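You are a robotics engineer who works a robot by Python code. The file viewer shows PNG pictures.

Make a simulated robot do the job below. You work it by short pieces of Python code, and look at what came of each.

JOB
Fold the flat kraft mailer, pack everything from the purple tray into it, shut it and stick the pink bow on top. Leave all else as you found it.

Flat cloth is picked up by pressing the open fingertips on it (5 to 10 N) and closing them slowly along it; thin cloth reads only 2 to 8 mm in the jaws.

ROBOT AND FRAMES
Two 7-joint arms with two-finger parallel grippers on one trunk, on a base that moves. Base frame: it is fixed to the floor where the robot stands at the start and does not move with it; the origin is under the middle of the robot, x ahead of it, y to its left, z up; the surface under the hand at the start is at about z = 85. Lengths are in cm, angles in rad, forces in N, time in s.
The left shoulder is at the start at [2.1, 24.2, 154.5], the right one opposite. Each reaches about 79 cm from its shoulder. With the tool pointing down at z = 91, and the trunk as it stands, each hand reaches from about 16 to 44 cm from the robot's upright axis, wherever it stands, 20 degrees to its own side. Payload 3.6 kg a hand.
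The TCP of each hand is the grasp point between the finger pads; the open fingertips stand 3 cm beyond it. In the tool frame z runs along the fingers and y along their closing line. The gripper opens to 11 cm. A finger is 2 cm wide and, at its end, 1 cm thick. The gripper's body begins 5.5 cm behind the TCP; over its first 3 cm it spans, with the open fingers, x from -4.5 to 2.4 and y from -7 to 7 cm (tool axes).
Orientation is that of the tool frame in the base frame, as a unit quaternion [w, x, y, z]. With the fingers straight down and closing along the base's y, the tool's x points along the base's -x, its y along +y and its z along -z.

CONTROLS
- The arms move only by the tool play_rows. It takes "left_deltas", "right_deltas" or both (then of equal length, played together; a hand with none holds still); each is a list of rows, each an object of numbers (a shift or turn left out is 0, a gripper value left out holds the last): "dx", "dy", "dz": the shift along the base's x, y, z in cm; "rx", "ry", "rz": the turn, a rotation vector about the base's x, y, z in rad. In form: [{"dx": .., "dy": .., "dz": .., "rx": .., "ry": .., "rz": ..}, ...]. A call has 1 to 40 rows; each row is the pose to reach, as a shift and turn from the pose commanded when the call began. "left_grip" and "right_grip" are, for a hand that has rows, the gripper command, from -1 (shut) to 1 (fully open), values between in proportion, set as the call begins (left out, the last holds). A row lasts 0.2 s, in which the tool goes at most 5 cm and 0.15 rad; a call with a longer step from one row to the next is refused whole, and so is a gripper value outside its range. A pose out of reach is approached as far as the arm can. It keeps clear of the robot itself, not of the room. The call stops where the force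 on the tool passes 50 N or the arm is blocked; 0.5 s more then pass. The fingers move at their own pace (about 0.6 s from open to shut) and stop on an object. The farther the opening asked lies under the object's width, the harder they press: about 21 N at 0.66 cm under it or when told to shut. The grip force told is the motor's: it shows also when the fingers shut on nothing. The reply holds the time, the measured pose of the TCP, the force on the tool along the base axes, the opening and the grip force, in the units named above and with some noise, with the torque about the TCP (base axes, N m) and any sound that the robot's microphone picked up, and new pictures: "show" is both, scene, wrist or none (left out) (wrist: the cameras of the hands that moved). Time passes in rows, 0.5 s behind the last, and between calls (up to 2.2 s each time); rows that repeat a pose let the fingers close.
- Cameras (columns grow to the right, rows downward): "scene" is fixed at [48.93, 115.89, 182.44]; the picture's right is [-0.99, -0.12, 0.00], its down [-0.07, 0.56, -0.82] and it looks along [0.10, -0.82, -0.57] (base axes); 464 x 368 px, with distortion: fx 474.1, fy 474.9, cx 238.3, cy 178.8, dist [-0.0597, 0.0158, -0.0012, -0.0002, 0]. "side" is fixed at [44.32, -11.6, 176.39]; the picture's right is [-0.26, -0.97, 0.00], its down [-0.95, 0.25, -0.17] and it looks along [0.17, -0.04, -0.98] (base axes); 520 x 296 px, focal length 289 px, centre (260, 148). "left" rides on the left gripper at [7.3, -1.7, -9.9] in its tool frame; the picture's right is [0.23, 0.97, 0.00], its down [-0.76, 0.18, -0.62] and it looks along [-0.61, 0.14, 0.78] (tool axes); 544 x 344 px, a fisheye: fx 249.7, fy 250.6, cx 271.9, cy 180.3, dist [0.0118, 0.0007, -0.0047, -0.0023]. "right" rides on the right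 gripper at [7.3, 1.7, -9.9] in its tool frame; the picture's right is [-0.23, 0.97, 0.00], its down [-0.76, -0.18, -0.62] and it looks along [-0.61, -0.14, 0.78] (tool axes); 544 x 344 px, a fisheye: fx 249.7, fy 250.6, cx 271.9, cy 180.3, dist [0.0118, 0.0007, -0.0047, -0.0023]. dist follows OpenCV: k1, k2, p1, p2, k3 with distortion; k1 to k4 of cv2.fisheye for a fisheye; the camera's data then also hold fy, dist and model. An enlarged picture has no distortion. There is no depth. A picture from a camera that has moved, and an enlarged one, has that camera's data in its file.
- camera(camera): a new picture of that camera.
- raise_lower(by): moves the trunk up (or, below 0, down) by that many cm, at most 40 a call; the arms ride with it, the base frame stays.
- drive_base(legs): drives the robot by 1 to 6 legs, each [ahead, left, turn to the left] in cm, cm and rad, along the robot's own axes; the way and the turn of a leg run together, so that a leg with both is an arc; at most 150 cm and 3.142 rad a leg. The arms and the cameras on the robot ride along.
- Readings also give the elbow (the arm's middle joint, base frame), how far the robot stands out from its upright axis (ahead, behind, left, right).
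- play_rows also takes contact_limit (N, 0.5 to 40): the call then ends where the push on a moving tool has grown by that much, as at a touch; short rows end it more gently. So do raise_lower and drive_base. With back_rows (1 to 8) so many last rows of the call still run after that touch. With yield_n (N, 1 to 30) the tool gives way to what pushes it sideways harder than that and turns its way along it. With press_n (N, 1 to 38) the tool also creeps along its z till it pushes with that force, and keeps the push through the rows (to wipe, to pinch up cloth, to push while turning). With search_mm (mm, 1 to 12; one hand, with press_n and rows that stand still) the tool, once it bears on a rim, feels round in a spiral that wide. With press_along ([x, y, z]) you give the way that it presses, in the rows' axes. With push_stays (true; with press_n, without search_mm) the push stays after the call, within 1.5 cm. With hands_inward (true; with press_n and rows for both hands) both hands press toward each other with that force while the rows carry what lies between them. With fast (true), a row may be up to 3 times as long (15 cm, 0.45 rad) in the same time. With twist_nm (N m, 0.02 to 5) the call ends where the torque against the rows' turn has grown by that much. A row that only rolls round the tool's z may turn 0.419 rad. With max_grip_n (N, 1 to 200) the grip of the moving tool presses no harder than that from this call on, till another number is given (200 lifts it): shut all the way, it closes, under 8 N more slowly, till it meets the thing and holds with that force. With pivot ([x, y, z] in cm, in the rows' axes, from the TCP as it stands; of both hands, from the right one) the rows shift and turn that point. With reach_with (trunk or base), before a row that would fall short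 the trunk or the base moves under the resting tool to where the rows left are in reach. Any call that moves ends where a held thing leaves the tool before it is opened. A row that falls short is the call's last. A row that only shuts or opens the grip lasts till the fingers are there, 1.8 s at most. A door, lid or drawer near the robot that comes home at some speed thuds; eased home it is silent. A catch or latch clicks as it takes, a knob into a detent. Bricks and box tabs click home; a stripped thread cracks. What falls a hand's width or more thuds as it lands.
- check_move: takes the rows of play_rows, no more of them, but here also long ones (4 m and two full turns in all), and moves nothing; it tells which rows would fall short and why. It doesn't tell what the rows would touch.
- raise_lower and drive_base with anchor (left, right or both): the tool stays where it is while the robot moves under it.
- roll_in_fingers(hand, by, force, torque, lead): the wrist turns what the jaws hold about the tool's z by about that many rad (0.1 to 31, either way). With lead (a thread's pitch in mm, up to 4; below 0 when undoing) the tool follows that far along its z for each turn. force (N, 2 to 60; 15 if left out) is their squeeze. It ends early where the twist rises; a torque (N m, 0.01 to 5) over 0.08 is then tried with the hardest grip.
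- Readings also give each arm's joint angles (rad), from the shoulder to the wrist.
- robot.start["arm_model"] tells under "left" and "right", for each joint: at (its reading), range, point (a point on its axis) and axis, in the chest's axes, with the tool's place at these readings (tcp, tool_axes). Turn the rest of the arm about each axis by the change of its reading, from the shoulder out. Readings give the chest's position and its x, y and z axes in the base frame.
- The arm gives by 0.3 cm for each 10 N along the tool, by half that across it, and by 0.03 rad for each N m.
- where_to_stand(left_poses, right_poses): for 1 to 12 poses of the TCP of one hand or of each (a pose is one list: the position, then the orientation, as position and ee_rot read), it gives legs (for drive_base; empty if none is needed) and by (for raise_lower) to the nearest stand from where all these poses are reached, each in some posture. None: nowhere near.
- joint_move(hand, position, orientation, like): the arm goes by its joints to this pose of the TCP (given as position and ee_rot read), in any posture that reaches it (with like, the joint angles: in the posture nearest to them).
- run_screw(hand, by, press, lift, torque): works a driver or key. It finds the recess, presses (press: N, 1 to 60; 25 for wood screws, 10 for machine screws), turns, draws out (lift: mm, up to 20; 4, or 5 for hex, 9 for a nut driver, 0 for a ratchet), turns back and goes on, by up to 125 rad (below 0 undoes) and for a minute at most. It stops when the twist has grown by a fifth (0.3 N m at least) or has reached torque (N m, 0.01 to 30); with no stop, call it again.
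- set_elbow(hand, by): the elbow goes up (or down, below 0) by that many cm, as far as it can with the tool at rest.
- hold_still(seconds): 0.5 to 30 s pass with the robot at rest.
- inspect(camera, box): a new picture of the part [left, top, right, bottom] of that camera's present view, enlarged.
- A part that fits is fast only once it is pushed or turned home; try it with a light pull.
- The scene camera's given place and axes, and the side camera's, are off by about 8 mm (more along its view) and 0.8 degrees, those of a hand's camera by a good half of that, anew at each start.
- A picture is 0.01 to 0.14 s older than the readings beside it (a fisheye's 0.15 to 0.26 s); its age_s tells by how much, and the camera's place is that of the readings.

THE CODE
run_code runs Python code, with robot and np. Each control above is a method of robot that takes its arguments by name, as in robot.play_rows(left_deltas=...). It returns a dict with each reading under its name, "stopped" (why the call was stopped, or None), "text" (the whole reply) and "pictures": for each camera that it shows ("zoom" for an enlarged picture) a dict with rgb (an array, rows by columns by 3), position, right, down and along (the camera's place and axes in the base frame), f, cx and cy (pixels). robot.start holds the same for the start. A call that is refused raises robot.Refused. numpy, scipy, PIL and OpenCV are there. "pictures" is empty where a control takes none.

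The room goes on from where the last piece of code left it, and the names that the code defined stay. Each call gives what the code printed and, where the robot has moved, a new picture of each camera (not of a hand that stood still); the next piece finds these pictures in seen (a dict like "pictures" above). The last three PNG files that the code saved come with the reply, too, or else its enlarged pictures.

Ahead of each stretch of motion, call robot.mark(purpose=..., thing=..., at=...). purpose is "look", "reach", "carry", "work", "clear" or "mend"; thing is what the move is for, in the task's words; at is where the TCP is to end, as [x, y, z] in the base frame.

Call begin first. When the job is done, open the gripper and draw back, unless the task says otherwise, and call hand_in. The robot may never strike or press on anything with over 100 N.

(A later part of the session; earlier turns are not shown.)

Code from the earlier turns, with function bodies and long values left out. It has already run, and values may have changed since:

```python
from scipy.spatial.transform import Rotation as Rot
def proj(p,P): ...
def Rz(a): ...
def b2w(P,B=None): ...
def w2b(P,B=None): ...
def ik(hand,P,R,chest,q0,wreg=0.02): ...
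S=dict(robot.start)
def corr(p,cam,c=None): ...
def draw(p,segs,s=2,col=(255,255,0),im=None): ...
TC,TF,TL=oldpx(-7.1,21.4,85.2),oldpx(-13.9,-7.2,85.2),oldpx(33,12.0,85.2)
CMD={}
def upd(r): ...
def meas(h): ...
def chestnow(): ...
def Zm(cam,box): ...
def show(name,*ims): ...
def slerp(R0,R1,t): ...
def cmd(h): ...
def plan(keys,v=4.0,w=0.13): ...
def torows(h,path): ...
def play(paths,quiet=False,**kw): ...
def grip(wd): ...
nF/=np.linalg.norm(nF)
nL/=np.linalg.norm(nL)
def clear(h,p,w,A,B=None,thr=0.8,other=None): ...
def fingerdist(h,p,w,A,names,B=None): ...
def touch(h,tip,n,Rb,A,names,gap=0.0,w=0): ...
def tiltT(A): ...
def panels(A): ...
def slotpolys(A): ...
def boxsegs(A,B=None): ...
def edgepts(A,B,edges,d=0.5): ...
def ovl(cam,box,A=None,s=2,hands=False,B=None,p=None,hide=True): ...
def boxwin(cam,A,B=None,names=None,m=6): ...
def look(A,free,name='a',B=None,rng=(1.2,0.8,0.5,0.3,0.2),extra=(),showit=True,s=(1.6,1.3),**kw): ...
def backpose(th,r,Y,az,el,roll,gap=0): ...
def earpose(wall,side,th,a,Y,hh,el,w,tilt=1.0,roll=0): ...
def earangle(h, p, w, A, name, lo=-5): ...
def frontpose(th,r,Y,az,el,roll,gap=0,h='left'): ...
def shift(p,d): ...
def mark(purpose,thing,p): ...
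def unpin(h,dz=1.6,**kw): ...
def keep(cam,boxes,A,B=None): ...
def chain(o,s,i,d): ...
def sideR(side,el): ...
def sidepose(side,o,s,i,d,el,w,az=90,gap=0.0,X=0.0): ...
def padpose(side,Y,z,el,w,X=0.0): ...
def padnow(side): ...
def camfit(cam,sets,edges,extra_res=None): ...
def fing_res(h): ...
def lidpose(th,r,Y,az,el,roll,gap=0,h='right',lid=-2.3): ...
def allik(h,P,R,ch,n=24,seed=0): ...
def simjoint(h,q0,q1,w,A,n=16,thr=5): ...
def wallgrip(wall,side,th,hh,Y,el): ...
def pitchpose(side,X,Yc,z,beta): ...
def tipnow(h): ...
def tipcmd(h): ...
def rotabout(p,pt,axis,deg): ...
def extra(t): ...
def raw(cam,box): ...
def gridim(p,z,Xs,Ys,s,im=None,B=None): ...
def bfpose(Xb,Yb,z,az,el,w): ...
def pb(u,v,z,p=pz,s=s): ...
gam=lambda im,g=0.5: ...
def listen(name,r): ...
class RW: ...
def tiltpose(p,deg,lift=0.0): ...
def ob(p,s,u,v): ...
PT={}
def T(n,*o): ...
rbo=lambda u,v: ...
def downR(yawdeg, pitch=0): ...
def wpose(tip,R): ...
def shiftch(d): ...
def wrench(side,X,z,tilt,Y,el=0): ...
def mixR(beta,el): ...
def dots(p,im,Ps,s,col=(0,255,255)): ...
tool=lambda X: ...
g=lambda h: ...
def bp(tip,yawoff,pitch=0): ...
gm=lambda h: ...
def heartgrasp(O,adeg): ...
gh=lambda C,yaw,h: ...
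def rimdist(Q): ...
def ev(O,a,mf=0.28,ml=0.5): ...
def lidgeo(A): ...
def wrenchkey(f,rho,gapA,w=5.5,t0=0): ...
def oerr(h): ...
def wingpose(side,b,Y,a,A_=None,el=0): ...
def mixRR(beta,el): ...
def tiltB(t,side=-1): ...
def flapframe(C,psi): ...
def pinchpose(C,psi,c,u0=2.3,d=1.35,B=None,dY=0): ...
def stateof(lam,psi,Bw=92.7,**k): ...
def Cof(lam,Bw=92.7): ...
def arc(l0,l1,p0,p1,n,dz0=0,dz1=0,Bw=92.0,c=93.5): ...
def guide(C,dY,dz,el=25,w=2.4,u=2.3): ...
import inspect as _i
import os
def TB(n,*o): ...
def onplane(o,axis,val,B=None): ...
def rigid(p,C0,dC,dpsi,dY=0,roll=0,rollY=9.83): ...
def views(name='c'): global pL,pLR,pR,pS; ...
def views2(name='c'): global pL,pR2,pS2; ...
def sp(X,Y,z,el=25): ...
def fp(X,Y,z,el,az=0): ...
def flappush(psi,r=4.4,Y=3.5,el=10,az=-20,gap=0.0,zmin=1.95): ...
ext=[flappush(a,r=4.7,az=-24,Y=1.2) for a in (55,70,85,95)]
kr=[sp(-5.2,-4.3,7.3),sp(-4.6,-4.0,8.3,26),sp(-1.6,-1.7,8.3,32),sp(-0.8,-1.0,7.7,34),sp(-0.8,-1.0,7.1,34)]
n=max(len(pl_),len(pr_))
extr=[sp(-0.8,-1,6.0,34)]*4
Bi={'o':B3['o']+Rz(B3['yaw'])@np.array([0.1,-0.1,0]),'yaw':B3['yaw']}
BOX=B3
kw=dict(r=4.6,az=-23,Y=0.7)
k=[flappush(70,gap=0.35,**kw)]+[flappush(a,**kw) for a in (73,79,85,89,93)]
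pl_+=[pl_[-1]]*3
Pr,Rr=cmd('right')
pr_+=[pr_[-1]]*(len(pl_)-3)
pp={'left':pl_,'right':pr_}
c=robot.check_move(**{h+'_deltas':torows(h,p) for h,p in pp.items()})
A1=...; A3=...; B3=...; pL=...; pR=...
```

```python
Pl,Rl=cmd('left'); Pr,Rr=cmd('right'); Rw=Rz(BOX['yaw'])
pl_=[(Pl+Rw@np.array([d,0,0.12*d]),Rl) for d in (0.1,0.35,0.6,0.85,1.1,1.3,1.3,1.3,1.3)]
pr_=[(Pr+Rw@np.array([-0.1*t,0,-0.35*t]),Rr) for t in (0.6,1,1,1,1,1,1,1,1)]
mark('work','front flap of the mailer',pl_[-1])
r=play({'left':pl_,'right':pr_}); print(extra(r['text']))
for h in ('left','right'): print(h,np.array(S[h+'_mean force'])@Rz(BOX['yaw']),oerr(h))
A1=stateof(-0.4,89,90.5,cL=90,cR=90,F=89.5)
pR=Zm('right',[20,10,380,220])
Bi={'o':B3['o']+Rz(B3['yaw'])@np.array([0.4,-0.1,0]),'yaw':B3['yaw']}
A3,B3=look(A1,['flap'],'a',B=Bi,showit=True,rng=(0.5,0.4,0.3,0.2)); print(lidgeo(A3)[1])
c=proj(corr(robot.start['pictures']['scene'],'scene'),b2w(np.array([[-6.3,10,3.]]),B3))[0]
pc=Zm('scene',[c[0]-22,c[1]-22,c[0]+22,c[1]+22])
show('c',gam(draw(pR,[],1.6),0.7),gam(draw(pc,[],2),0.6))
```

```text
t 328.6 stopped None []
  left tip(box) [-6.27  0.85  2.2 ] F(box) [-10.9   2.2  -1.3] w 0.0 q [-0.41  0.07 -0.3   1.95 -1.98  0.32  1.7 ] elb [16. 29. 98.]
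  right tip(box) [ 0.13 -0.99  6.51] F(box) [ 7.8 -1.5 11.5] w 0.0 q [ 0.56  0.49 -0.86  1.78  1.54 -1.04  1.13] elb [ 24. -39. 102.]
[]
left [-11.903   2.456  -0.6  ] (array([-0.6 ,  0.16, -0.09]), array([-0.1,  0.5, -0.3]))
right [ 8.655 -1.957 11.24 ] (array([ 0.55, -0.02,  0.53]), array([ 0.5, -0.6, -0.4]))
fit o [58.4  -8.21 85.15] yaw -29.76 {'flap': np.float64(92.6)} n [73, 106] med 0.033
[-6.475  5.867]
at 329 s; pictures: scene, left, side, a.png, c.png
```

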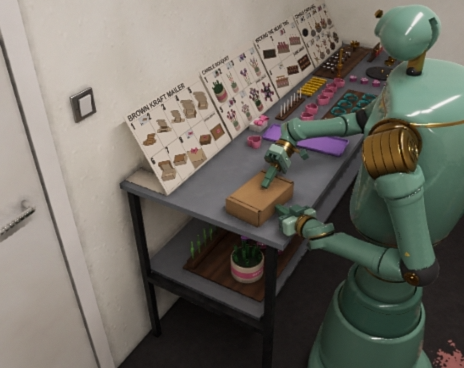

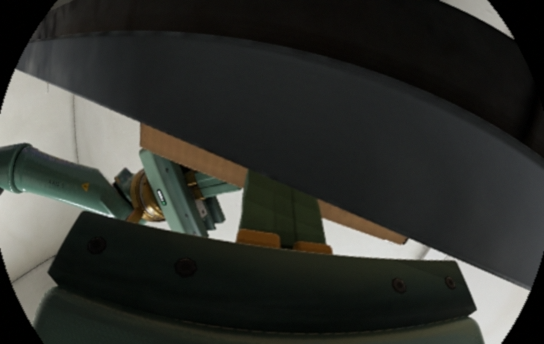

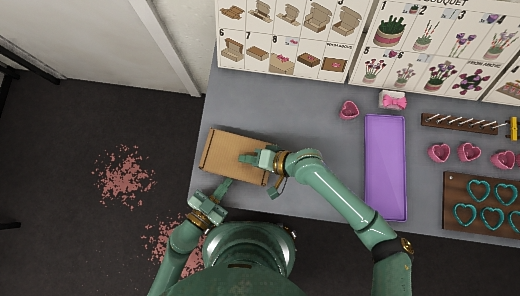

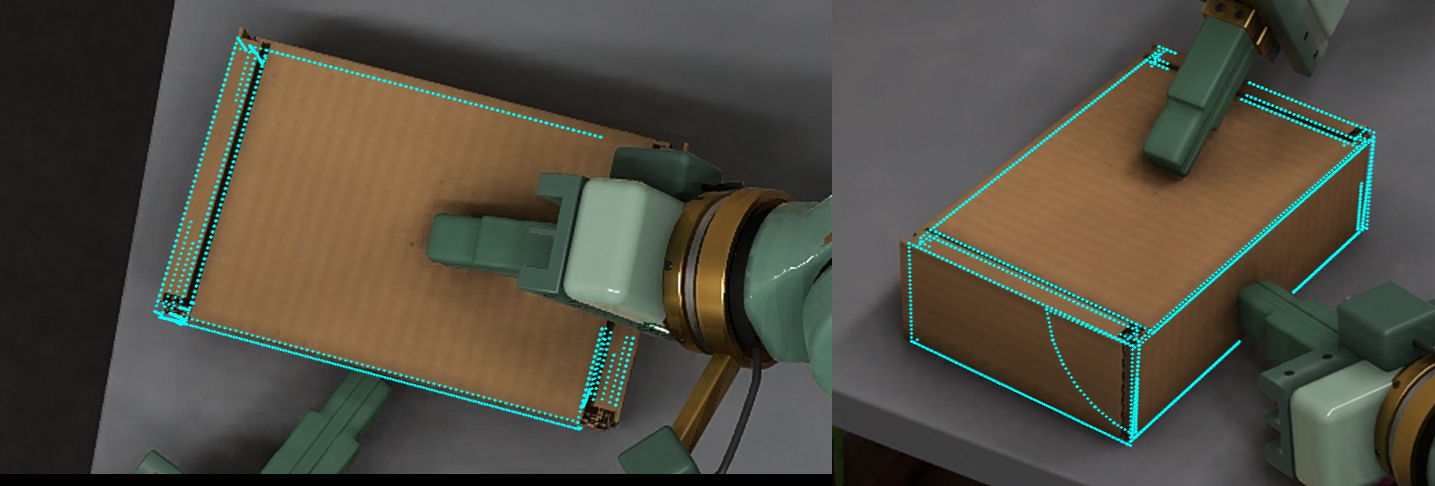

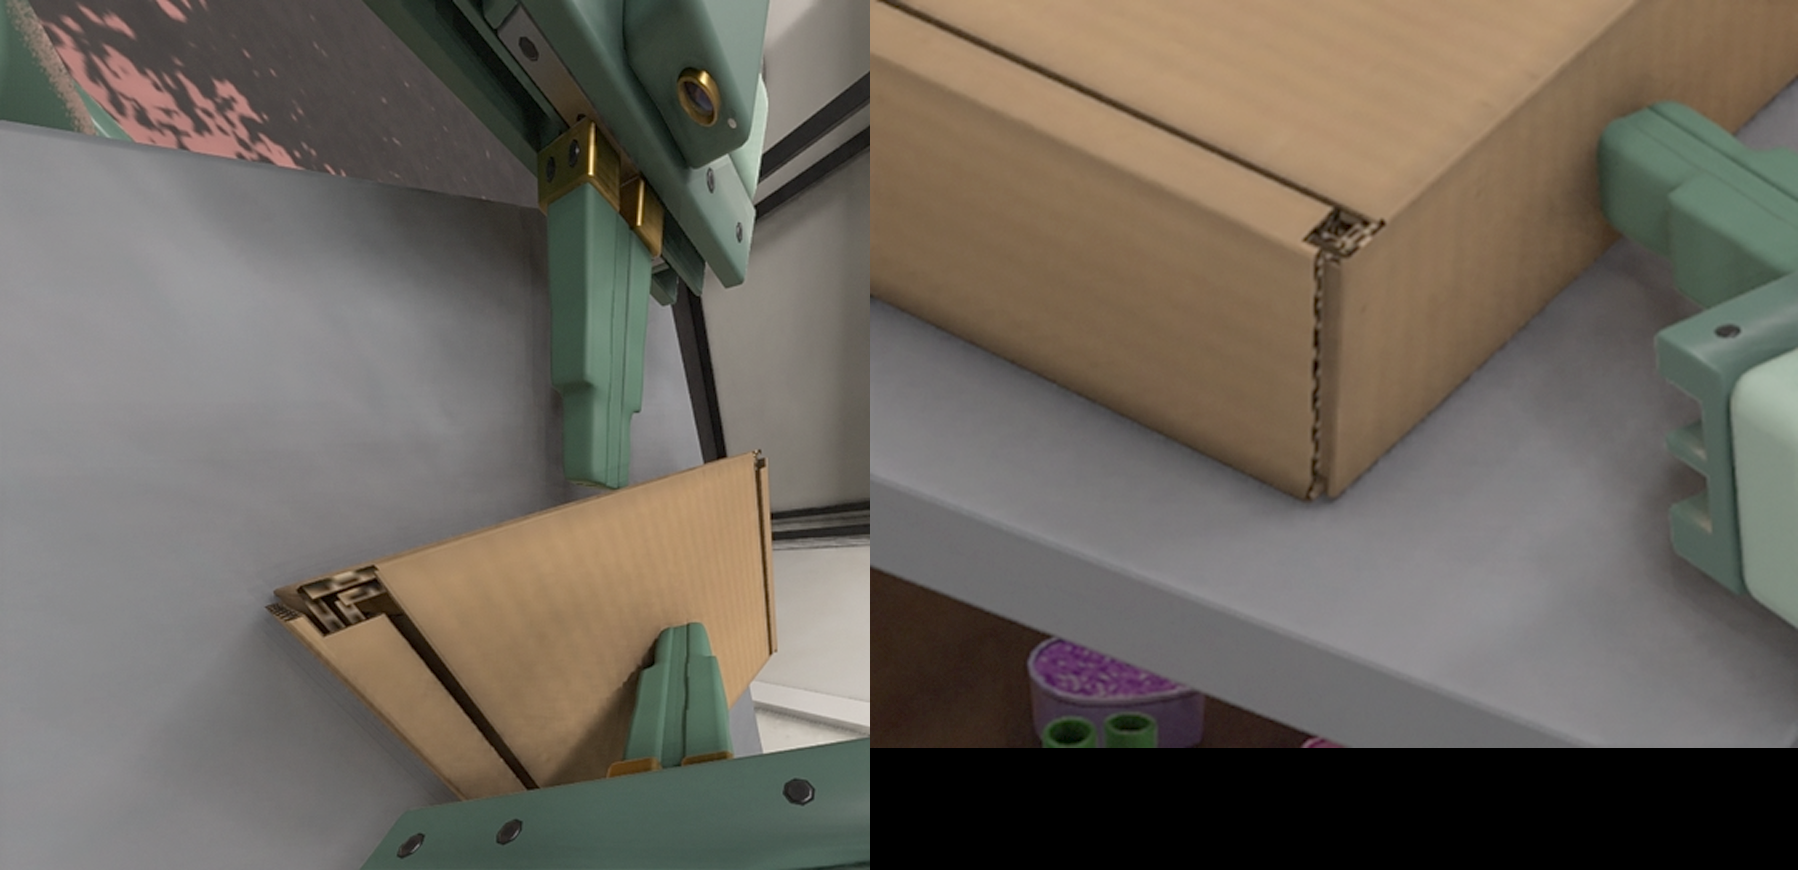

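```python
print({k:v.round(2) for k,v in PT.items() if any(s in k for s in ('knot','card','loop','blk','tail'))})
K0=np.array([63.05,-60.1,89.0])
cs=proj(corr(robot.start['pictures']['side'],'side'),K0[None])[0]; cc=proj(corr(robot.start['pictures']['scene'],'scene'),K0[None])[0]
pb1=Zm('side',[cs[0]-25,cs[1]-25,cs[0]+25,cs[1]+25]); pb2=Zm('scene',[cc[0]-25,cc[1]-22,cc[0]+25,cc[1]+22])
show('c',gam(draw(pb1,[],1.9),0.9),gam(draw(pb2,[],1.8),0.7))
pb3=Zm('side',[260,30,350,85]); show('d',draw(pb3,[],2.4))
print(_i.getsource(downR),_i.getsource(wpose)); print(sorted(f for f in os.listdir('.'))[:80])
```

```text
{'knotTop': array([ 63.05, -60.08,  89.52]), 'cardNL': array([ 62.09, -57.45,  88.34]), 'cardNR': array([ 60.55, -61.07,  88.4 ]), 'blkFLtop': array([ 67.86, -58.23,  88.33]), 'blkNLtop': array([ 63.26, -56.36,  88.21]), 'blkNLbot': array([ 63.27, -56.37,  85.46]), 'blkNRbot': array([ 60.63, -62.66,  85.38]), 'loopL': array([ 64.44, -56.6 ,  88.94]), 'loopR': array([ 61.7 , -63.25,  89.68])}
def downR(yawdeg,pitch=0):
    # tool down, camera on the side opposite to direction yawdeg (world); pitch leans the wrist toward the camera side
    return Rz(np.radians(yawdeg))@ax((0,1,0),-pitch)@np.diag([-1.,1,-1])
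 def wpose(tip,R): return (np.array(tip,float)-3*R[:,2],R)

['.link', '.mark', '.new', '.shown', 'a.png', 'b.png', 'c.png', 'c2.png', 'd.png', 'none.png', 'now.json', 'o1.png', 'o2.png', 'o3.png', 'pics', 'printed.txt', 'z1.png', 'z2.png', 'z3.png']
at 329 s; pictures: c.png, d.png
```

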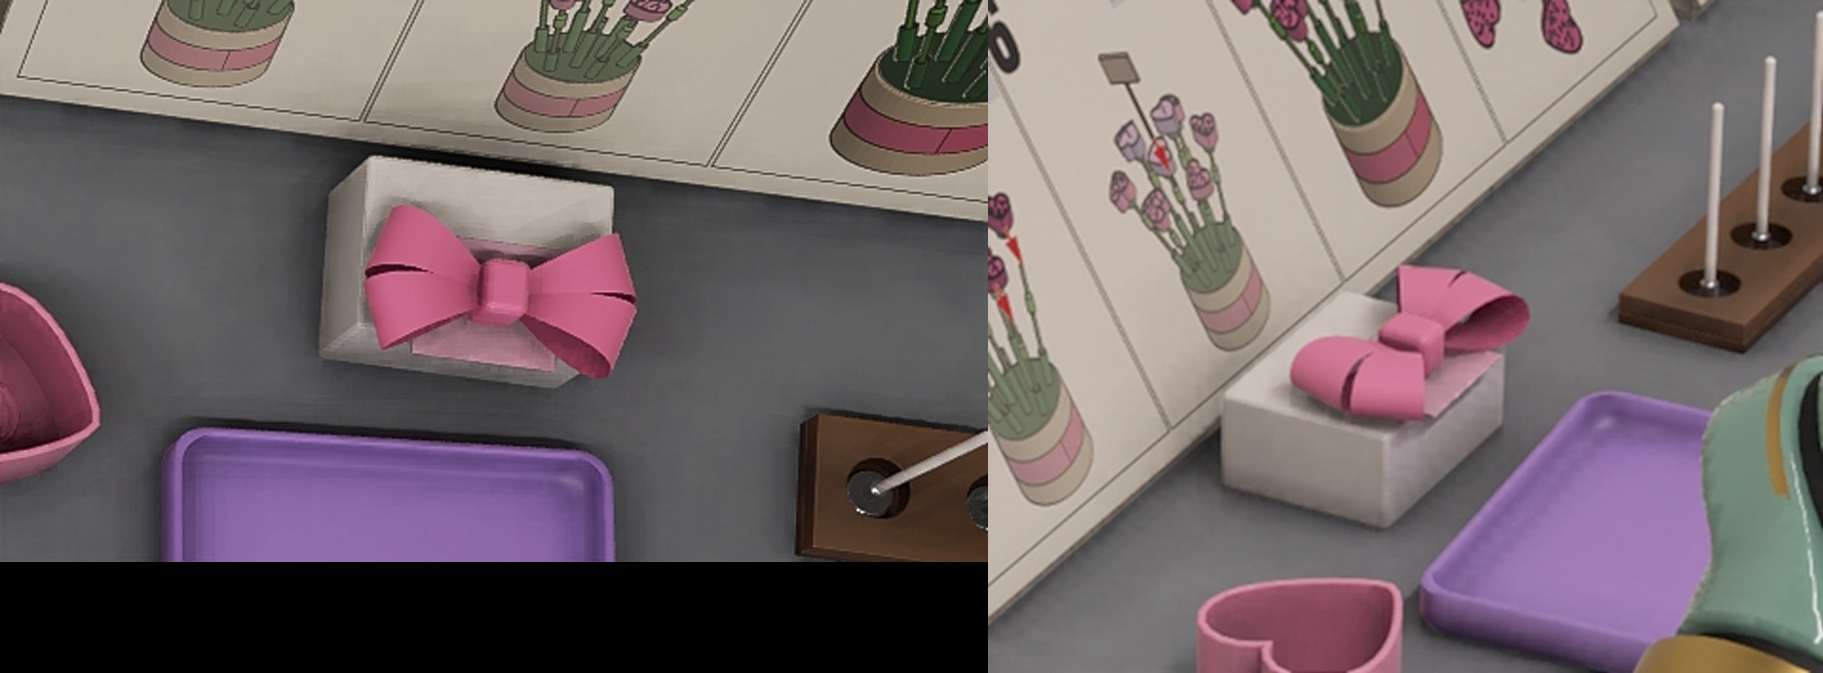

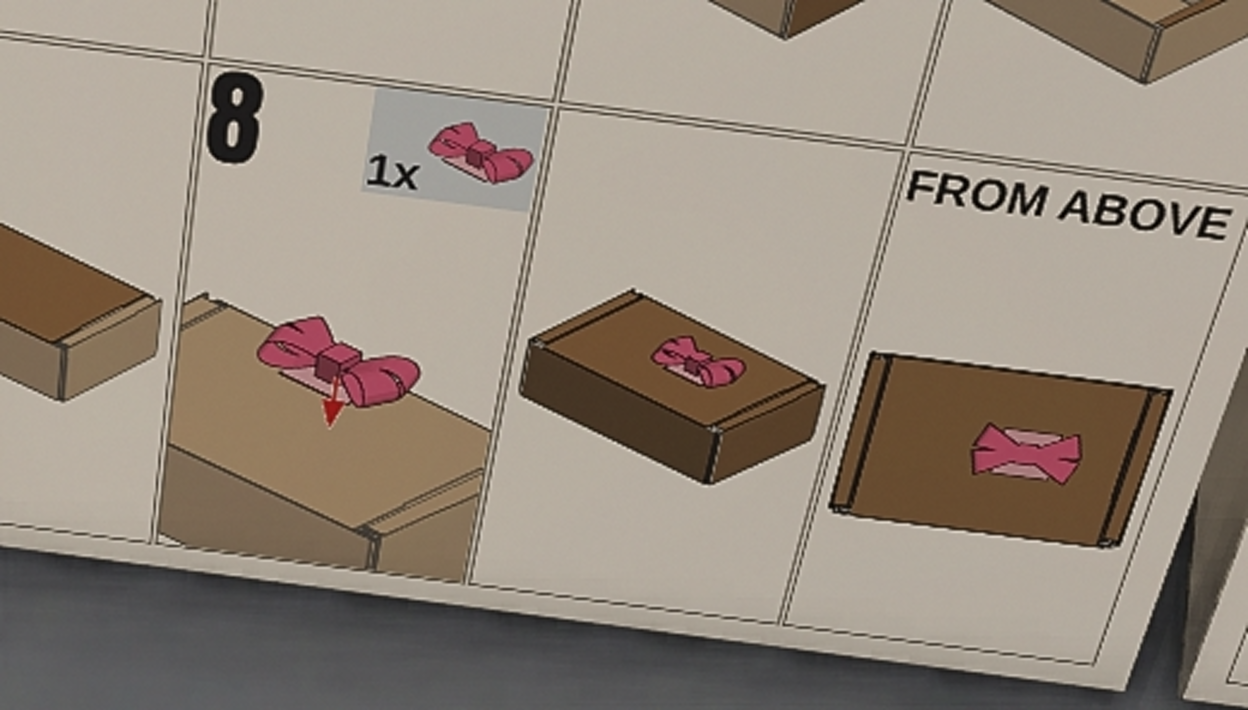

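```python
Pl,Rl=cmd('left'); Pr,Rr=cmd('right'); Rw=Rz(B3['yaw'])
pl_=[(Pl+Rw@np.array([-d,0.25*max(0,d-1),0.3*max(0,d-1)]),Rl) for d in (0.4,0.9,1.8,3.0,4.2,5.0)]
pr_=[(Pr+Rw@np.array([x,y,z]),Rr) for x,y,z in ((0.05,0,0.1),(0.15,0,0.4),(0.2,0,0.9),(0.2,-0.4,1.9),(0.2,-1.2,3.2),(0.2,-2,4.2))]
c=robot.check_move(left_deltas=torows('left',pl_),right_deltas=torows('right',pr_)); print(c['text'])
if 'every row is in reach' in c['text']:
    mark('clear','mailer',pr_[-1])
    r=play({'left':pl_,'right':pr_}); print(extra(r['text']))
    pR=Zm('right',[60,20,400,230]); pL=Zm('left',[120,20,470,220])
    Bi={'o':B3['o']+Rz(B3['yaw'])@np.array([0.1,-0.1,0]),'yaw':B3['yaw']}
    A3,B3=look(A1,['flap'],'a',B=Bi,showit=True,rng=(0.6,0.4,0.3,0.2))
    c=proj(corr(robot.start['pictures']['scene'],'scene'),b2w(np.array([[-6.3,10,3.]]),B3))[0]
    pc=Zm('scene',[c[0]-22,c[1]-22,c[0]+22,c[1]+22])
    show('c',gam(draw(pR,[],1.6),0.7),gam(draw(pc,[],2),0.6))
def qof(R): q=Rot.from_matrix(R).as_quat(); return [q[3],q[0],q[1],q[2]]
for yaw in (-112.4,67.6):
    pg=wpose([63.05,-60.2,88.6],downR(yaw)); pb=wpose(b2w(np.array([0,-1.8,6.3]),B3),downR(yaw+22.4+np.degrees(B3['yaw'])))
    w=robot.where_to_stand(right_poses=[list(p[0])+qof(p[1]) for p in (pg,pb)]); print(yaw,w['text'])
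```

```text
every row is in reach
t 330.3 stopped None []
  left tip(box) [-10.67   1.94   3.58] F(box) [-0.5  0.3  0.1] w 0.0 q [-0.55  0.18 -0.33  2.07 -1.83  0.24  1.63] elb [ 14.  33. 100.]
  right tip(box) [-0.25 -3.08 10.14] F(box) [0.  0.1 0.2] w 0.0 q [ 0.61  0.58 -0.85  1.9   1.6  -1.1   1.24] elb [ 24. -42. 104.]
[]
fit o [58.32 -8.12 85.15] yaw -29.73 {'flap': np.float64(92.3)} n [97, 118] med 0.031
-112.4 legs: [[15.0, -7.5, 0.0]]
by: 0.0
67.6 legs: [[15.0, -7.5, 0.0]]
by: 0.0
at 330 s; pictures: scene, right, left, side, a.png, c.png
```

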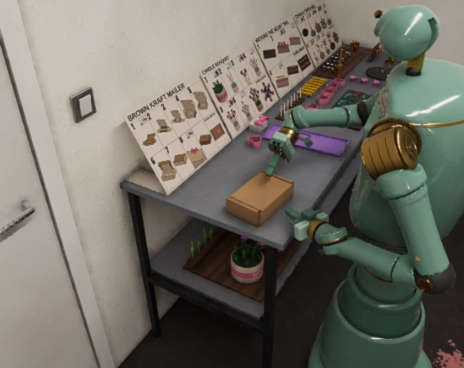

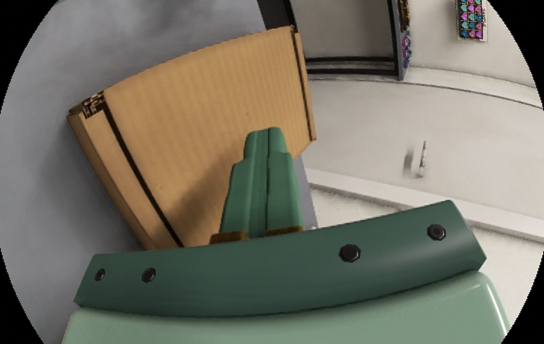

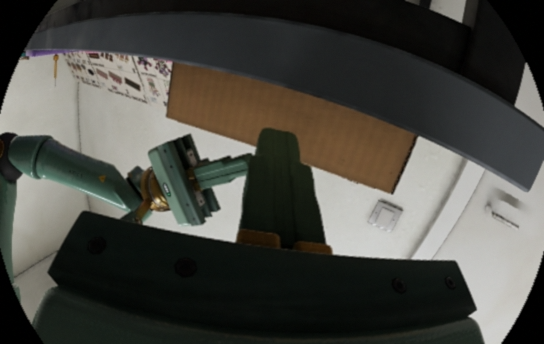

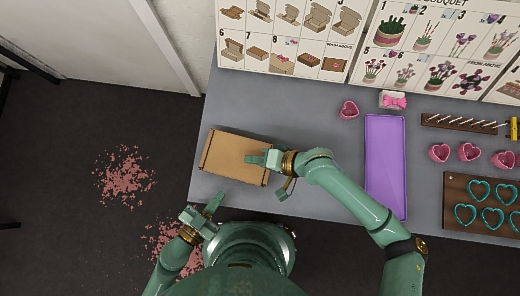

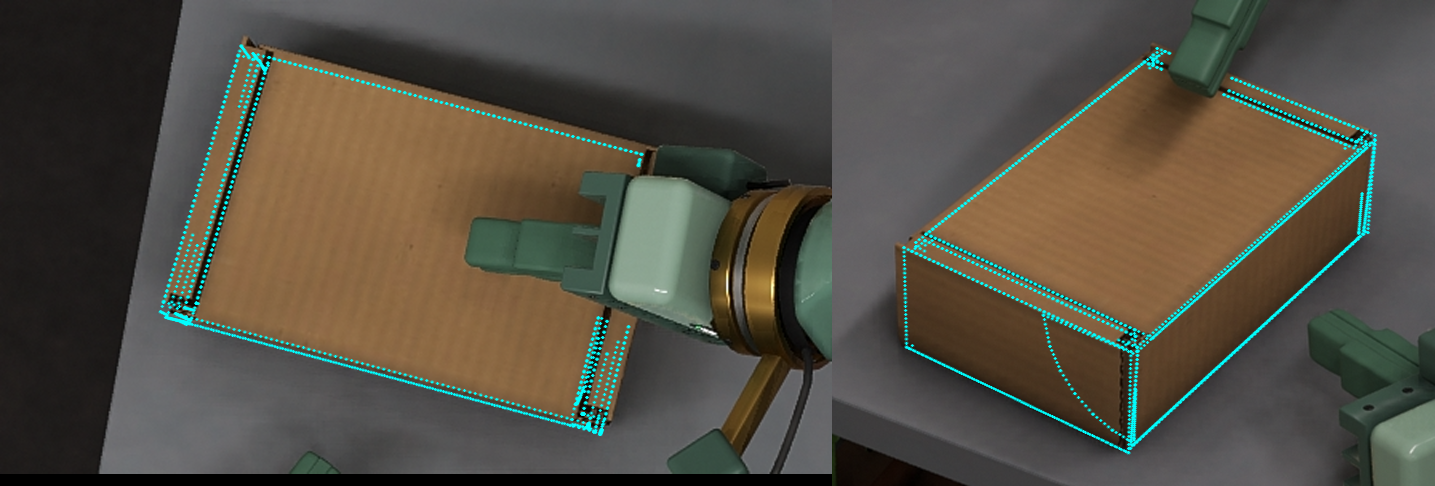

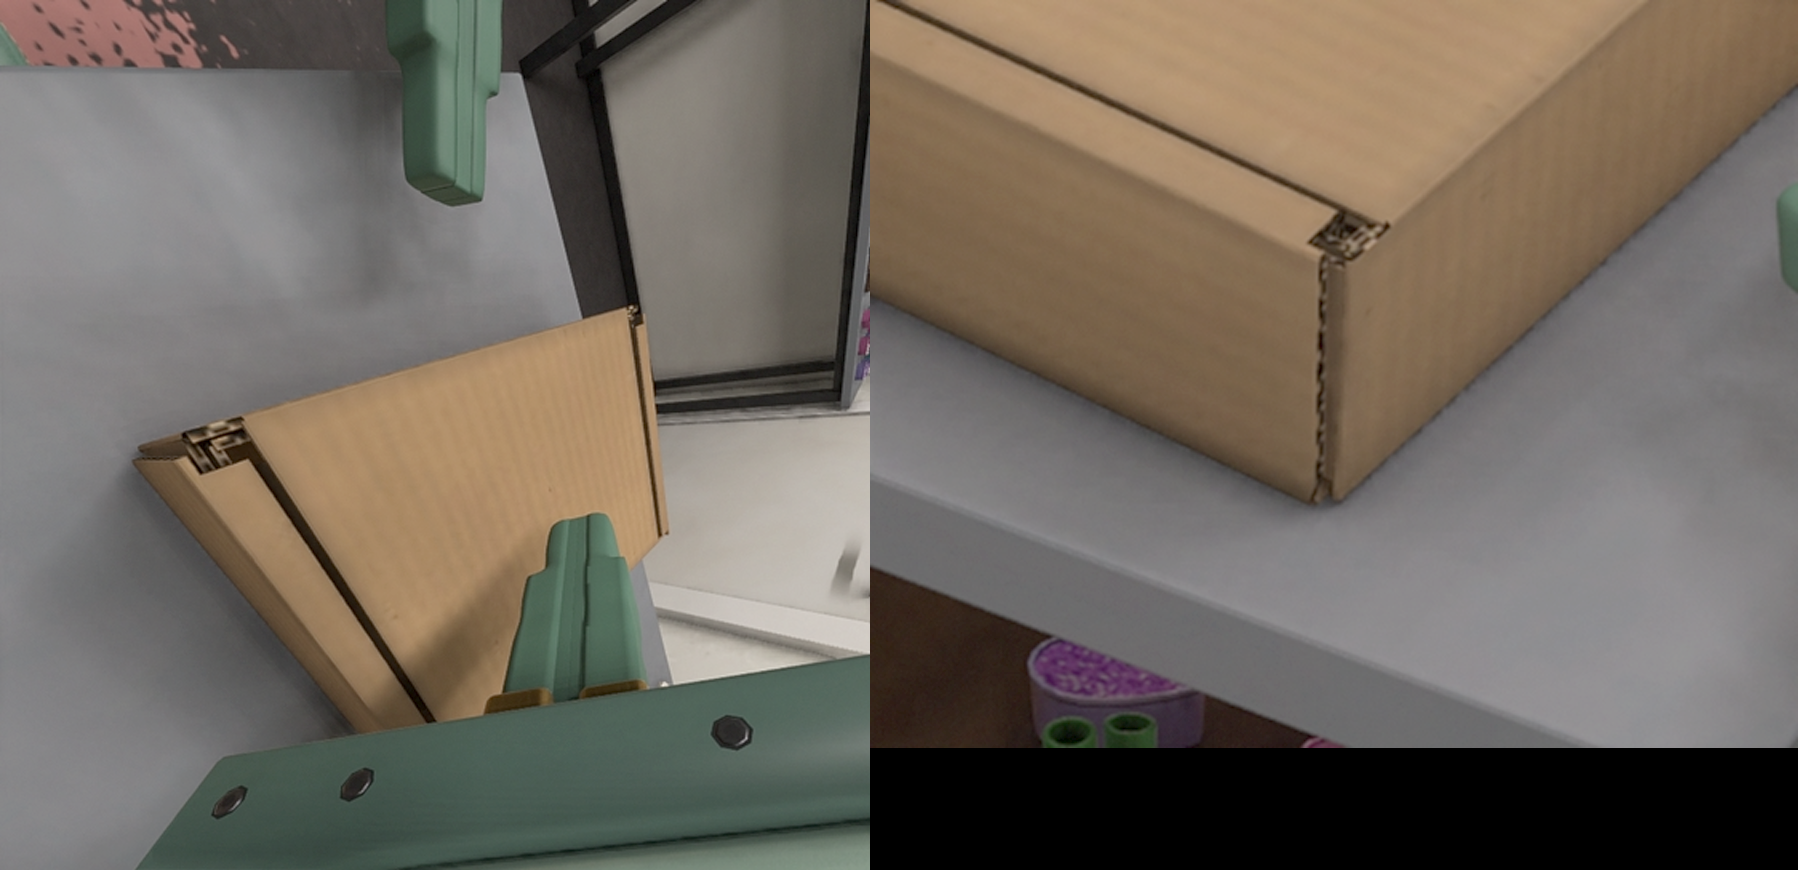

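```python
BOX={'o':B3['o']+Rz(B3['yaw'])@np.array([0.25,-0.05,0]),'yaw':B3['yaw']}; A=dict(A3)
print(robot.start['arm_model']['right']['range'])
print(TC,nF,nL)
xy=np.array(S['robot x, y, heading'][:2]); print('axis to table edge',(TC[:2]-xy)@nF, S['stands out'])
pf=Zm('scene',[200,180,464,368]); show('c',gam(draw(pf,[],2.2),0.6))
```

```text
[[-1.15192, 2.96706], [-0.40143, 2.56563], [-2.56563, 2.56563], [0.03491, 2.51327], [-2.86234, 2.86234], [-2.86234, 2.86234], [-3.00197, 3.00197]]
[50.068 10.159 85.2  ] [ 0.922 -0.388] [-0.385 -0.923]
axis to table edge 28.34746201604019 [46.0, 31.7, 35.1, 46.9]
at 330 s; pictures: c.png
```

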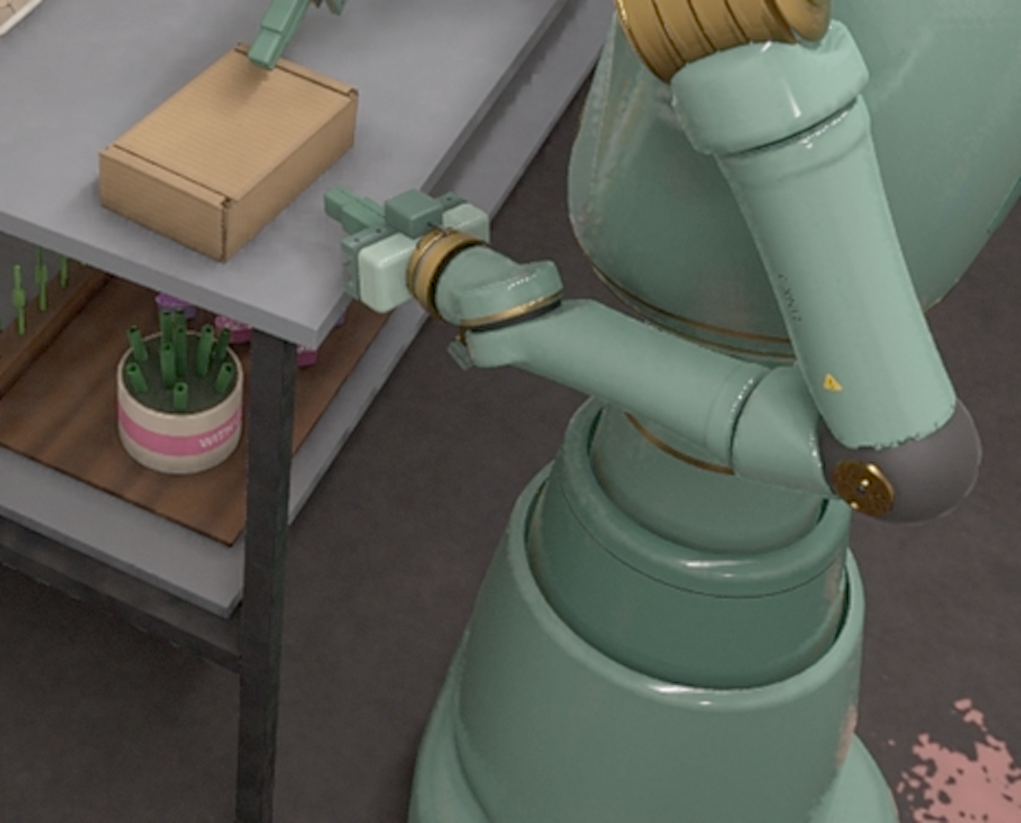

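```python
K=globals()['K']
KB=np.array([63.05,-60.2,88.6])
ch=chestnow(); q0=np.array(S['right_joint angles'])
for yaw in (-112.4,67.6):
    pg=wpose(KB,downR(yaw)); pb=wpose(b2w(np.array([0,-1.8,6.3])),downR(yaw+22.4+np.degrees(BOX['yaw'])))
    ks=[wpose([55,-30,100],slerp(cmd('right')[1],pg[1],0.55)),wpose(KB+[-4,3,8],pg[1]),wpose(KB+[0,0,3],pg[1]),pg]
    path=plan({'right':ks},v=4.5,w=0.14)['right']
    q=q0.copy()
    for i,p in enumerate(path):
        q,e=ik('right',p[0],p[1],ch,q)
        if i%4==0 or i==len(path)-1: print(i,q.round(2),round(e,2))
    qb,e=ik('right',pb[0],pb[1],ch,q); print('box',qb.round(2),round(e,2))
    c=robot.check_move(right_deltas=torows('right',path)); print(yaw,len(path),c['text'])
```

```text
0 [ 0.62  0.64 -0.83  1.96  1.55 -1.13  1.44] 0.0
4 [ 0.78  0.86 -0.83  2.07  1.6  -1.41  2.13] 0.0
8 [ 0.99  0.95 -0.89  1.82  1.81 -1.7   2.44] 0.0
12 [ 1.2   0.8  -0.97  1.12  1.84 -1.95  2.42] 0.0
16 [ 1.33  0.42 -1.02  0.19  1.54 -1.5   1.84] 2.73
box [ 2.01 -0.19 -2.55  1.48  2.62 -0.78  2.98] 1.77
-112.4 17 right hand would fall short: row 15, 16, 17 (row 15: the arm is stretched; short by 0.3 cm and 0.0 rad; the last pose is in reach with the trunk moved by -10.0 cm; with reach_with the robot looks for a place from which the rows are in reach)
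0 [ 0.67  0.62 -0.84  1.87  1.73 -1.2   1.13] 0.0
4 [ 0.91  0.73 -0.87  1.72  2.11 -1.65  0.79] 0.0
8 [ 1.09  0.77 -0.92  1.51  2.25 -2.07  0.42] 0.0
12 [ 1.19  0.69 -0.83  0.98  1.86 -2.16 -0.48] 0.0
16 [ 1.33  0.42 -0.96  0.19  1.49 -1.51 -1.3 ] 2.74
box [ 1.28  0.17 -1.51  1.52  1.8  -1.88  0.6 ] 0.0
67.6 17 right hand would fall short: row 16, 17 (row 16: the arm is stretched; short by 3.6 cm and 0.0 rad; the last pose is in reach with the trunk moved by -20.0 cm; with reach_with the robot looks for a place from which the rows are in reach)
at 330 s; pictures: scene, side
```

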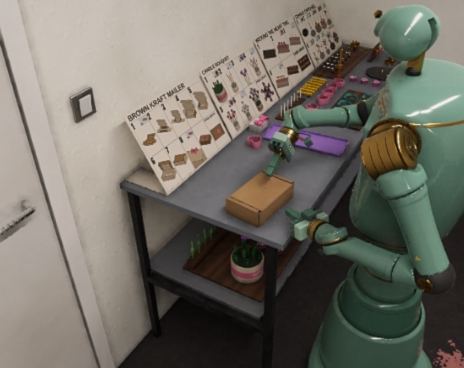

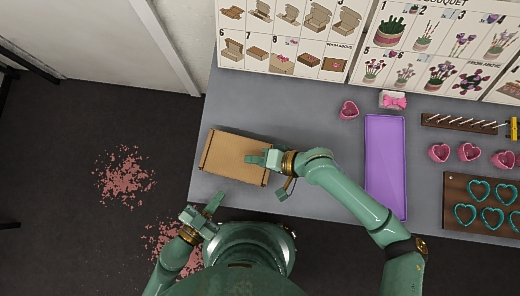

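```python
show('c',gam(draw(corr(robot.start['pictures']['side'],'side'),[],2.2),0.55),gam(draw(corr(robot.start['pictures']['scene'],'scene'),[],1.77),0.55))
pf2=Zm('side',[150,170,520,296]); show('d',gam(draw(pf2,[],2.6),0.5))
def chest_after(leg):
    x,y,h=S['robot x, y, heading']; a,l,t=leg
    if abs(t)>1e-6: 
        M=np.array([[np.sin(t),-(1-np.cos(t))],[1-np.cos(t),np.sin(t)]])/t; d=M@np.array([a,l])
    else: d=np.array([a,l])
    o0=np.array([x,y,0]); o1=o0+Rz(h)@np.r_[d,0]; Q=Rz(t); c,Rc=chestnow()
    return (o1+Q@(c-o0),Q@Rc),o0,o1,Q
pg=wpose(KB,downR(67.6)); pb=wpose(b2w(np.array([0,-1.8,6.3])),downR(90+np.degrees(BOX['yaw'])))
for leg in ([-1,-12,0.15],[-1.5,-12,0.2],[0,-12,0.15],[-1,-14,0.2],[0,-10,0.2]):
    ch2,o0,o1,Q=chest_after(leg)
    q,e=ik('right',pg[0],pg[1],ch2,np.array([1.19,0.69,-0.83,0.98,1.86,-2.16,-0.48])); qb,eb=ik('right',pb[0],pb[1],ch2,np.array([1.28,0.17,-1.51,1.52,1.8,-1.88,0.6]))
    print(leg,o1.round(1),'edge %.1f'%((TC[:2]-o1[:2])@nF),q.round(2),round(e,2),qb.round(2),round(eb,2))
```

```text
[-1, -12, 0.15] [12.3 -9.5  0. ] edge 27.2 [ 1.12  0.62 -0.88  0.76  1.59 -1.8  -0.76] 0.0 [ 1.29 -0.02 -1.51  1.28  1.79 -1.86  0.68] 0.0
[-1.5, -12, 0.2] [12.1 -9.5  0. ] edge 27.4 [ 1.07  0.71 -0.85  0.85  1.61 -1.81 -0.71] 0.0 [ 1.3   0.05 -1.51  1.33  1.8  -1.86  0.72] 0.0
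[0, -12, 0.15] [13.2 -9.7  0. ] edge 26.2 [ 1.08  0.67 -0.86  0.86  1.6  -1.82 -0.7 ] 0.0 [ 1.29 -0.01 -1.52  1.32  1.8  -1.86  0.72] 0.0
[-1, -14, 0.2] [ 12.2 -11.5   0. ] edge 26.5 [ 1.03  0.72 -0.84  0.95  1.62 -1.84 -0.62] 0.0 [ 1.3  -0.01 -1.51  1.28  1.8  -1.85  0.73] 0.0
[0, -10, 0.2] [13.9 -7.8  0. ] edge 26.3 [ 1.02  0.78 -0.82  0.92  1.64 -1.82 -0.72] 0.0 [ 1.29  0.13 -1.52  1.47  1.8  -1.86  0.79] 0.0
at 330 s; pictures: c.png, d.png
```

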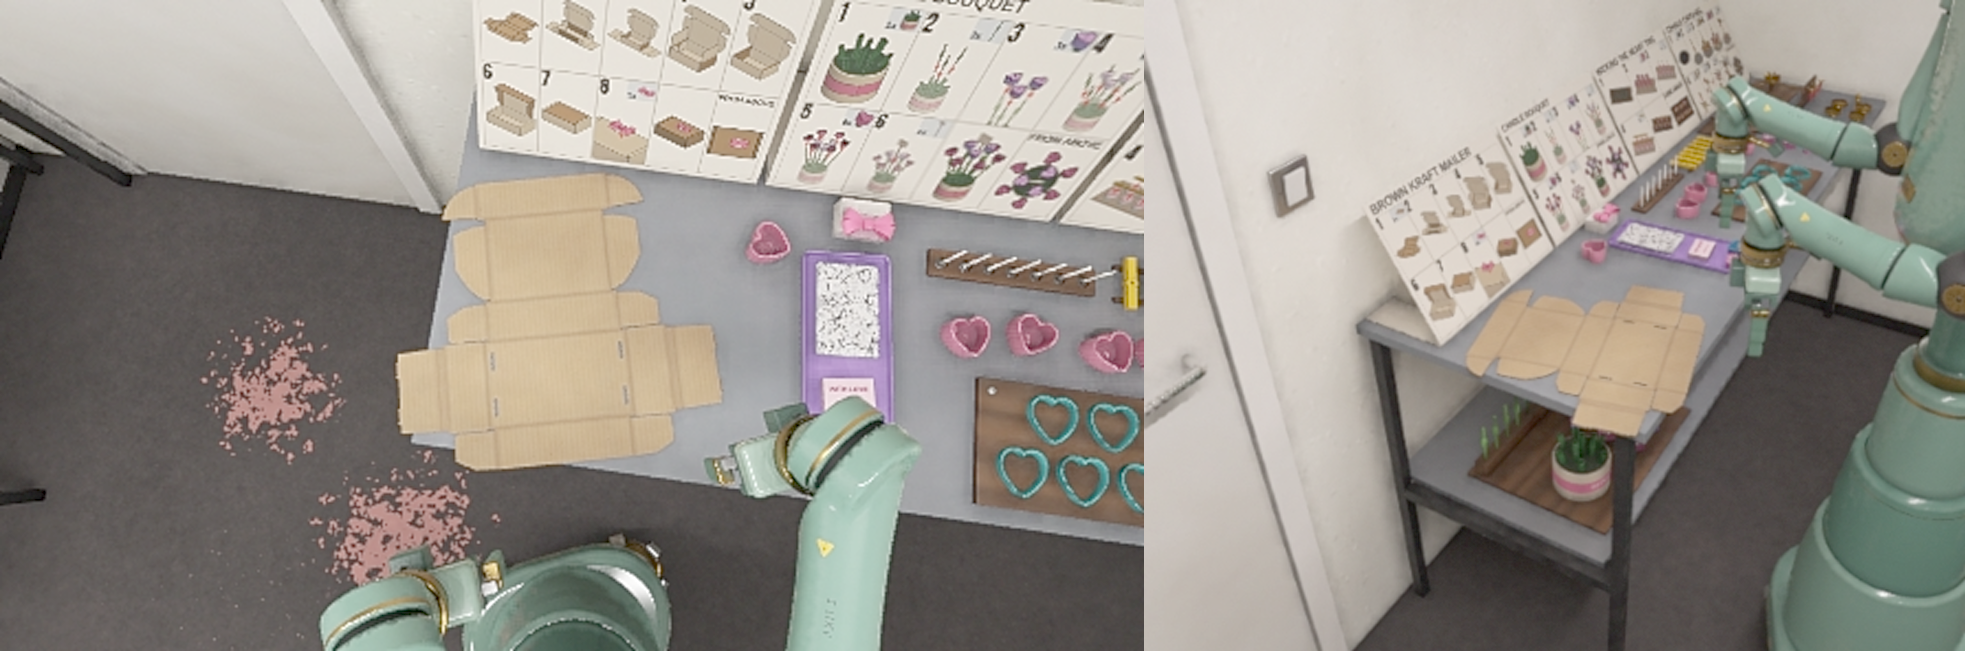

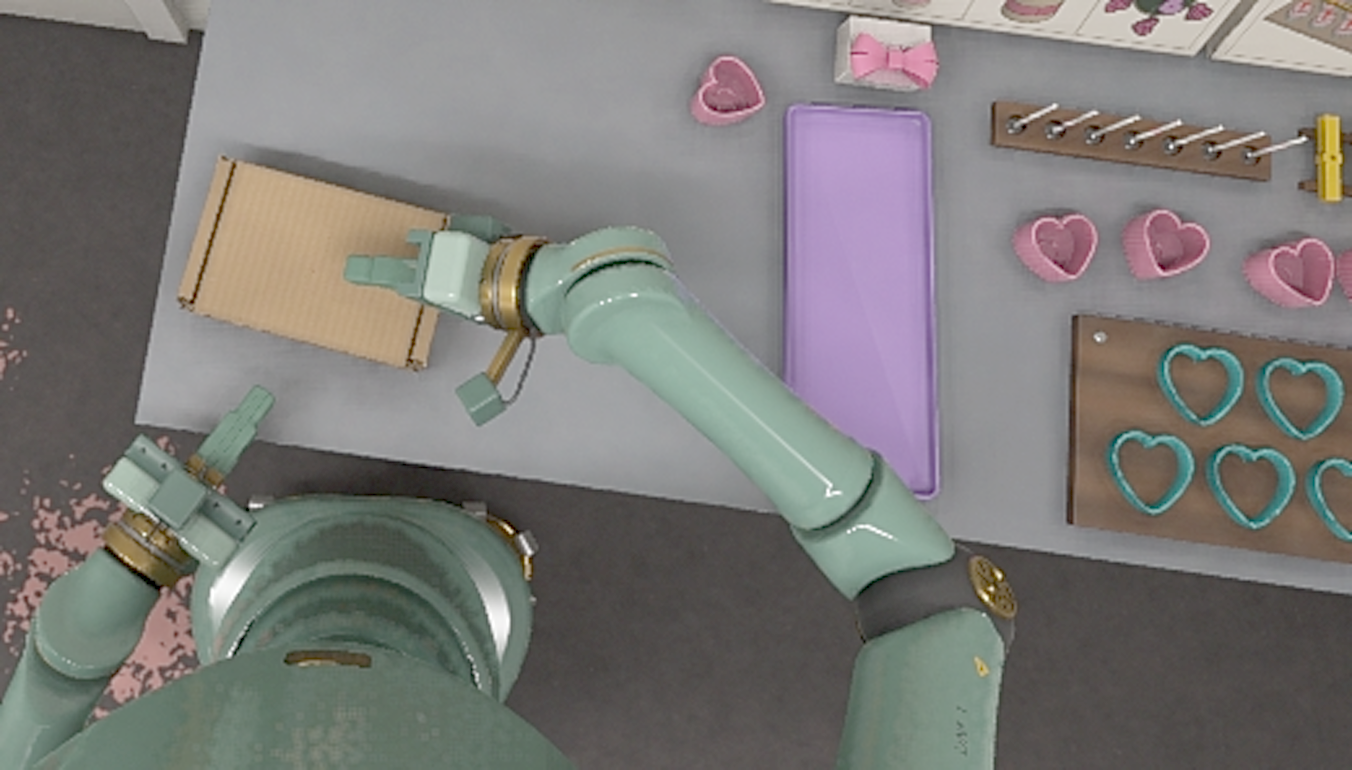

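```python
leg=[-0.3,-9,0.18]
ch2,o0,o1,Q=chest_after(leg); print(o1.round(1),(TC[:2]-o1[:2])@nF)
inv=lambda p:(o0+Q.T@(p[0]-o1),Q.T@p[1])
Rg=downR(67.6); Rb_=downR(90+np.degrees(BOX['yaw']))
fw=np.r_[nF,0]
pre=wpose(KB+[0,0,7]-1.0*fw,Rg)
ks=[wpose([55.5,-24,100.5],slerp(cmd('right')[1],inv(pre)[1],0.38)),inv(pre)]
pr_=plan({'right':ks},v=4.2,w=0.13)['right']
kl=[fp(-13.2,5.5,7.5,12,-23),fp(-13.5,17,11,18,-20)]
pl_=plan({'left':kl},v=[1.8,2.2])['left']
n=max(len(pl_),len(pr_)); pl_+=[pl_[-1]]*(n-len(pl_)); pr_+=[pr_[-1]]*(n-len(pr_))
for i in range(n): print(i,(pr_[i][0]+3*pr_[i][1][:,2]).round(1),clear('right',pr_[i],3,A,thr=4,other=('left',pl_[i],0)),'|',clear('left',pl_[i],0,A,thr=2.5))
LB=b2w(np.array([-0.1,-1.8,6.2]))
later=[inv(p) for p in (pg,wpose(KB+[0,0,6]-2*fw,Rg),wpose((KB+LB)/2+[-2,0,9],slerp(Rg,Rb_,.5)),wpose(LB+[0,0,4],Rb_),wpose(LB,Rb_))]
c=robot.check_move(right_deltas=torows('right',pr_+later),left_deltas=torows('left',pl_+[pl_[-1]]*len(later))); print(n,c['text'])
```

```text
[13.7 -6.8  0. ] 26.92482849464782
0 [ 56.3 -13.2  96.3] tip/lid 3.10 tip/wR 3.56 tip/iR 3.76 tip/sR 3.76 fin/sR 3.96 fin/iR 3.96 fin/lid 3.98 fin/wR 3.98 | 
1 [ 56.1 -15.9  97.4]  | 
2 [ 55.9 -18.6  98.4]  | 
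3 [ 55.7 -21.3  99.5]  | 
4 [ 55.5 -24.  100.5]  | 
5 [ 55.3 -27.9 100. ]  | 
6 [ 55.2 -31.8  99.4]  | 
7 [ 55.  -35.6  98.9]  | 
8 [ 54.8 -39.5  98.3]  | 
9 [ 54.7 -43.4  97.8]  | 
10 [ 54.5 -47.3  97.2]  | 
11 [ 54.3 -51.1  96.7]  | 
12 [ 54.2 -55.   96.1]  | 
13 [ 54.  -58.9  95.6]  | 
14 every row is in reach
at 330 s; pictures: scene, side
```

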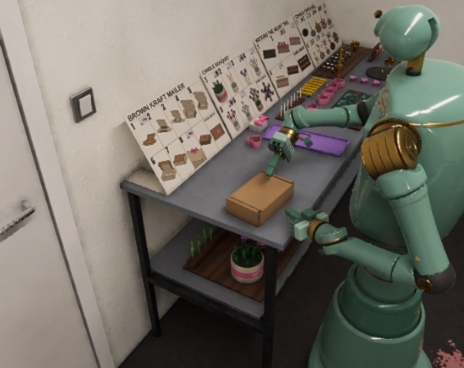

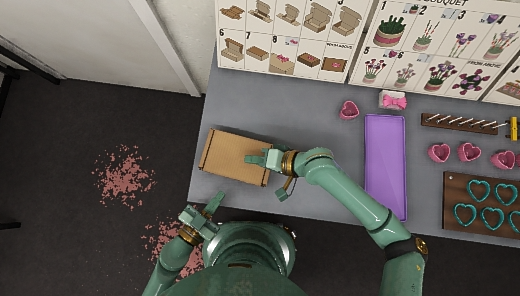

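```python
mark('reach','pink bow',pre)
r=play({'left':pl_,'right':pr_},right_grip=grip(3.4))
if not r['stopped']:
    r=upd(robot.drive_base(legs=[leg])); print(r['stopped'],S['robot x, y, heading'],extra(r['text']))
    CMD['left']=meas('left'); CMD['right']=meas('right')
    P,R=meas('right'); print((P+3*R[:,2]).round(2),R.round(3),S['right_joint angles'])
    pr=Zm('right',[0,0,544,344]); c=proj(corr(robot.camera(camera='right')['pictures']['right'],'right'),KB[None])[0] if False else None
    im=draw(pr,[],1.8); dots(pr,im,[PT[k] for k in ('knotTop','cardNL','cardNR','blkNLtop','blkFLtop')],1.8); show('c',im)
```

```text
t 333.5 stopped None []
  left tip(box) [-13.55  17.03  11.04] F(box) [ 0.4 -0.   0.4] w 0.0 q [-0.65  0.36  0.22  2.38 -2.09  0.7   2.09] elb [ 15.  40. 103.]
  right tip(box) [ 21.22 -46.41  10.37] F(box) [ 0.6 -0.1  0.1] w 3.41 q [ 1.08  0.82 -0.74  1.03  1.75 -2.08 -0.56] elb [ 27. -49. 116.]
None [13.98, -6.87, -0.123] []
[ 62.06 -60.1   95.57] [[-0.391 -0.92   0.002]
 [-0.92   0.391  0.001]
 [-0.002 -0.001 -1.   ]] [1.08, 0.815, -0.74, 1.035, 1.744, -2.072, -0.564]
at 335 s; pictures: scene, right, left, side, c.png
```

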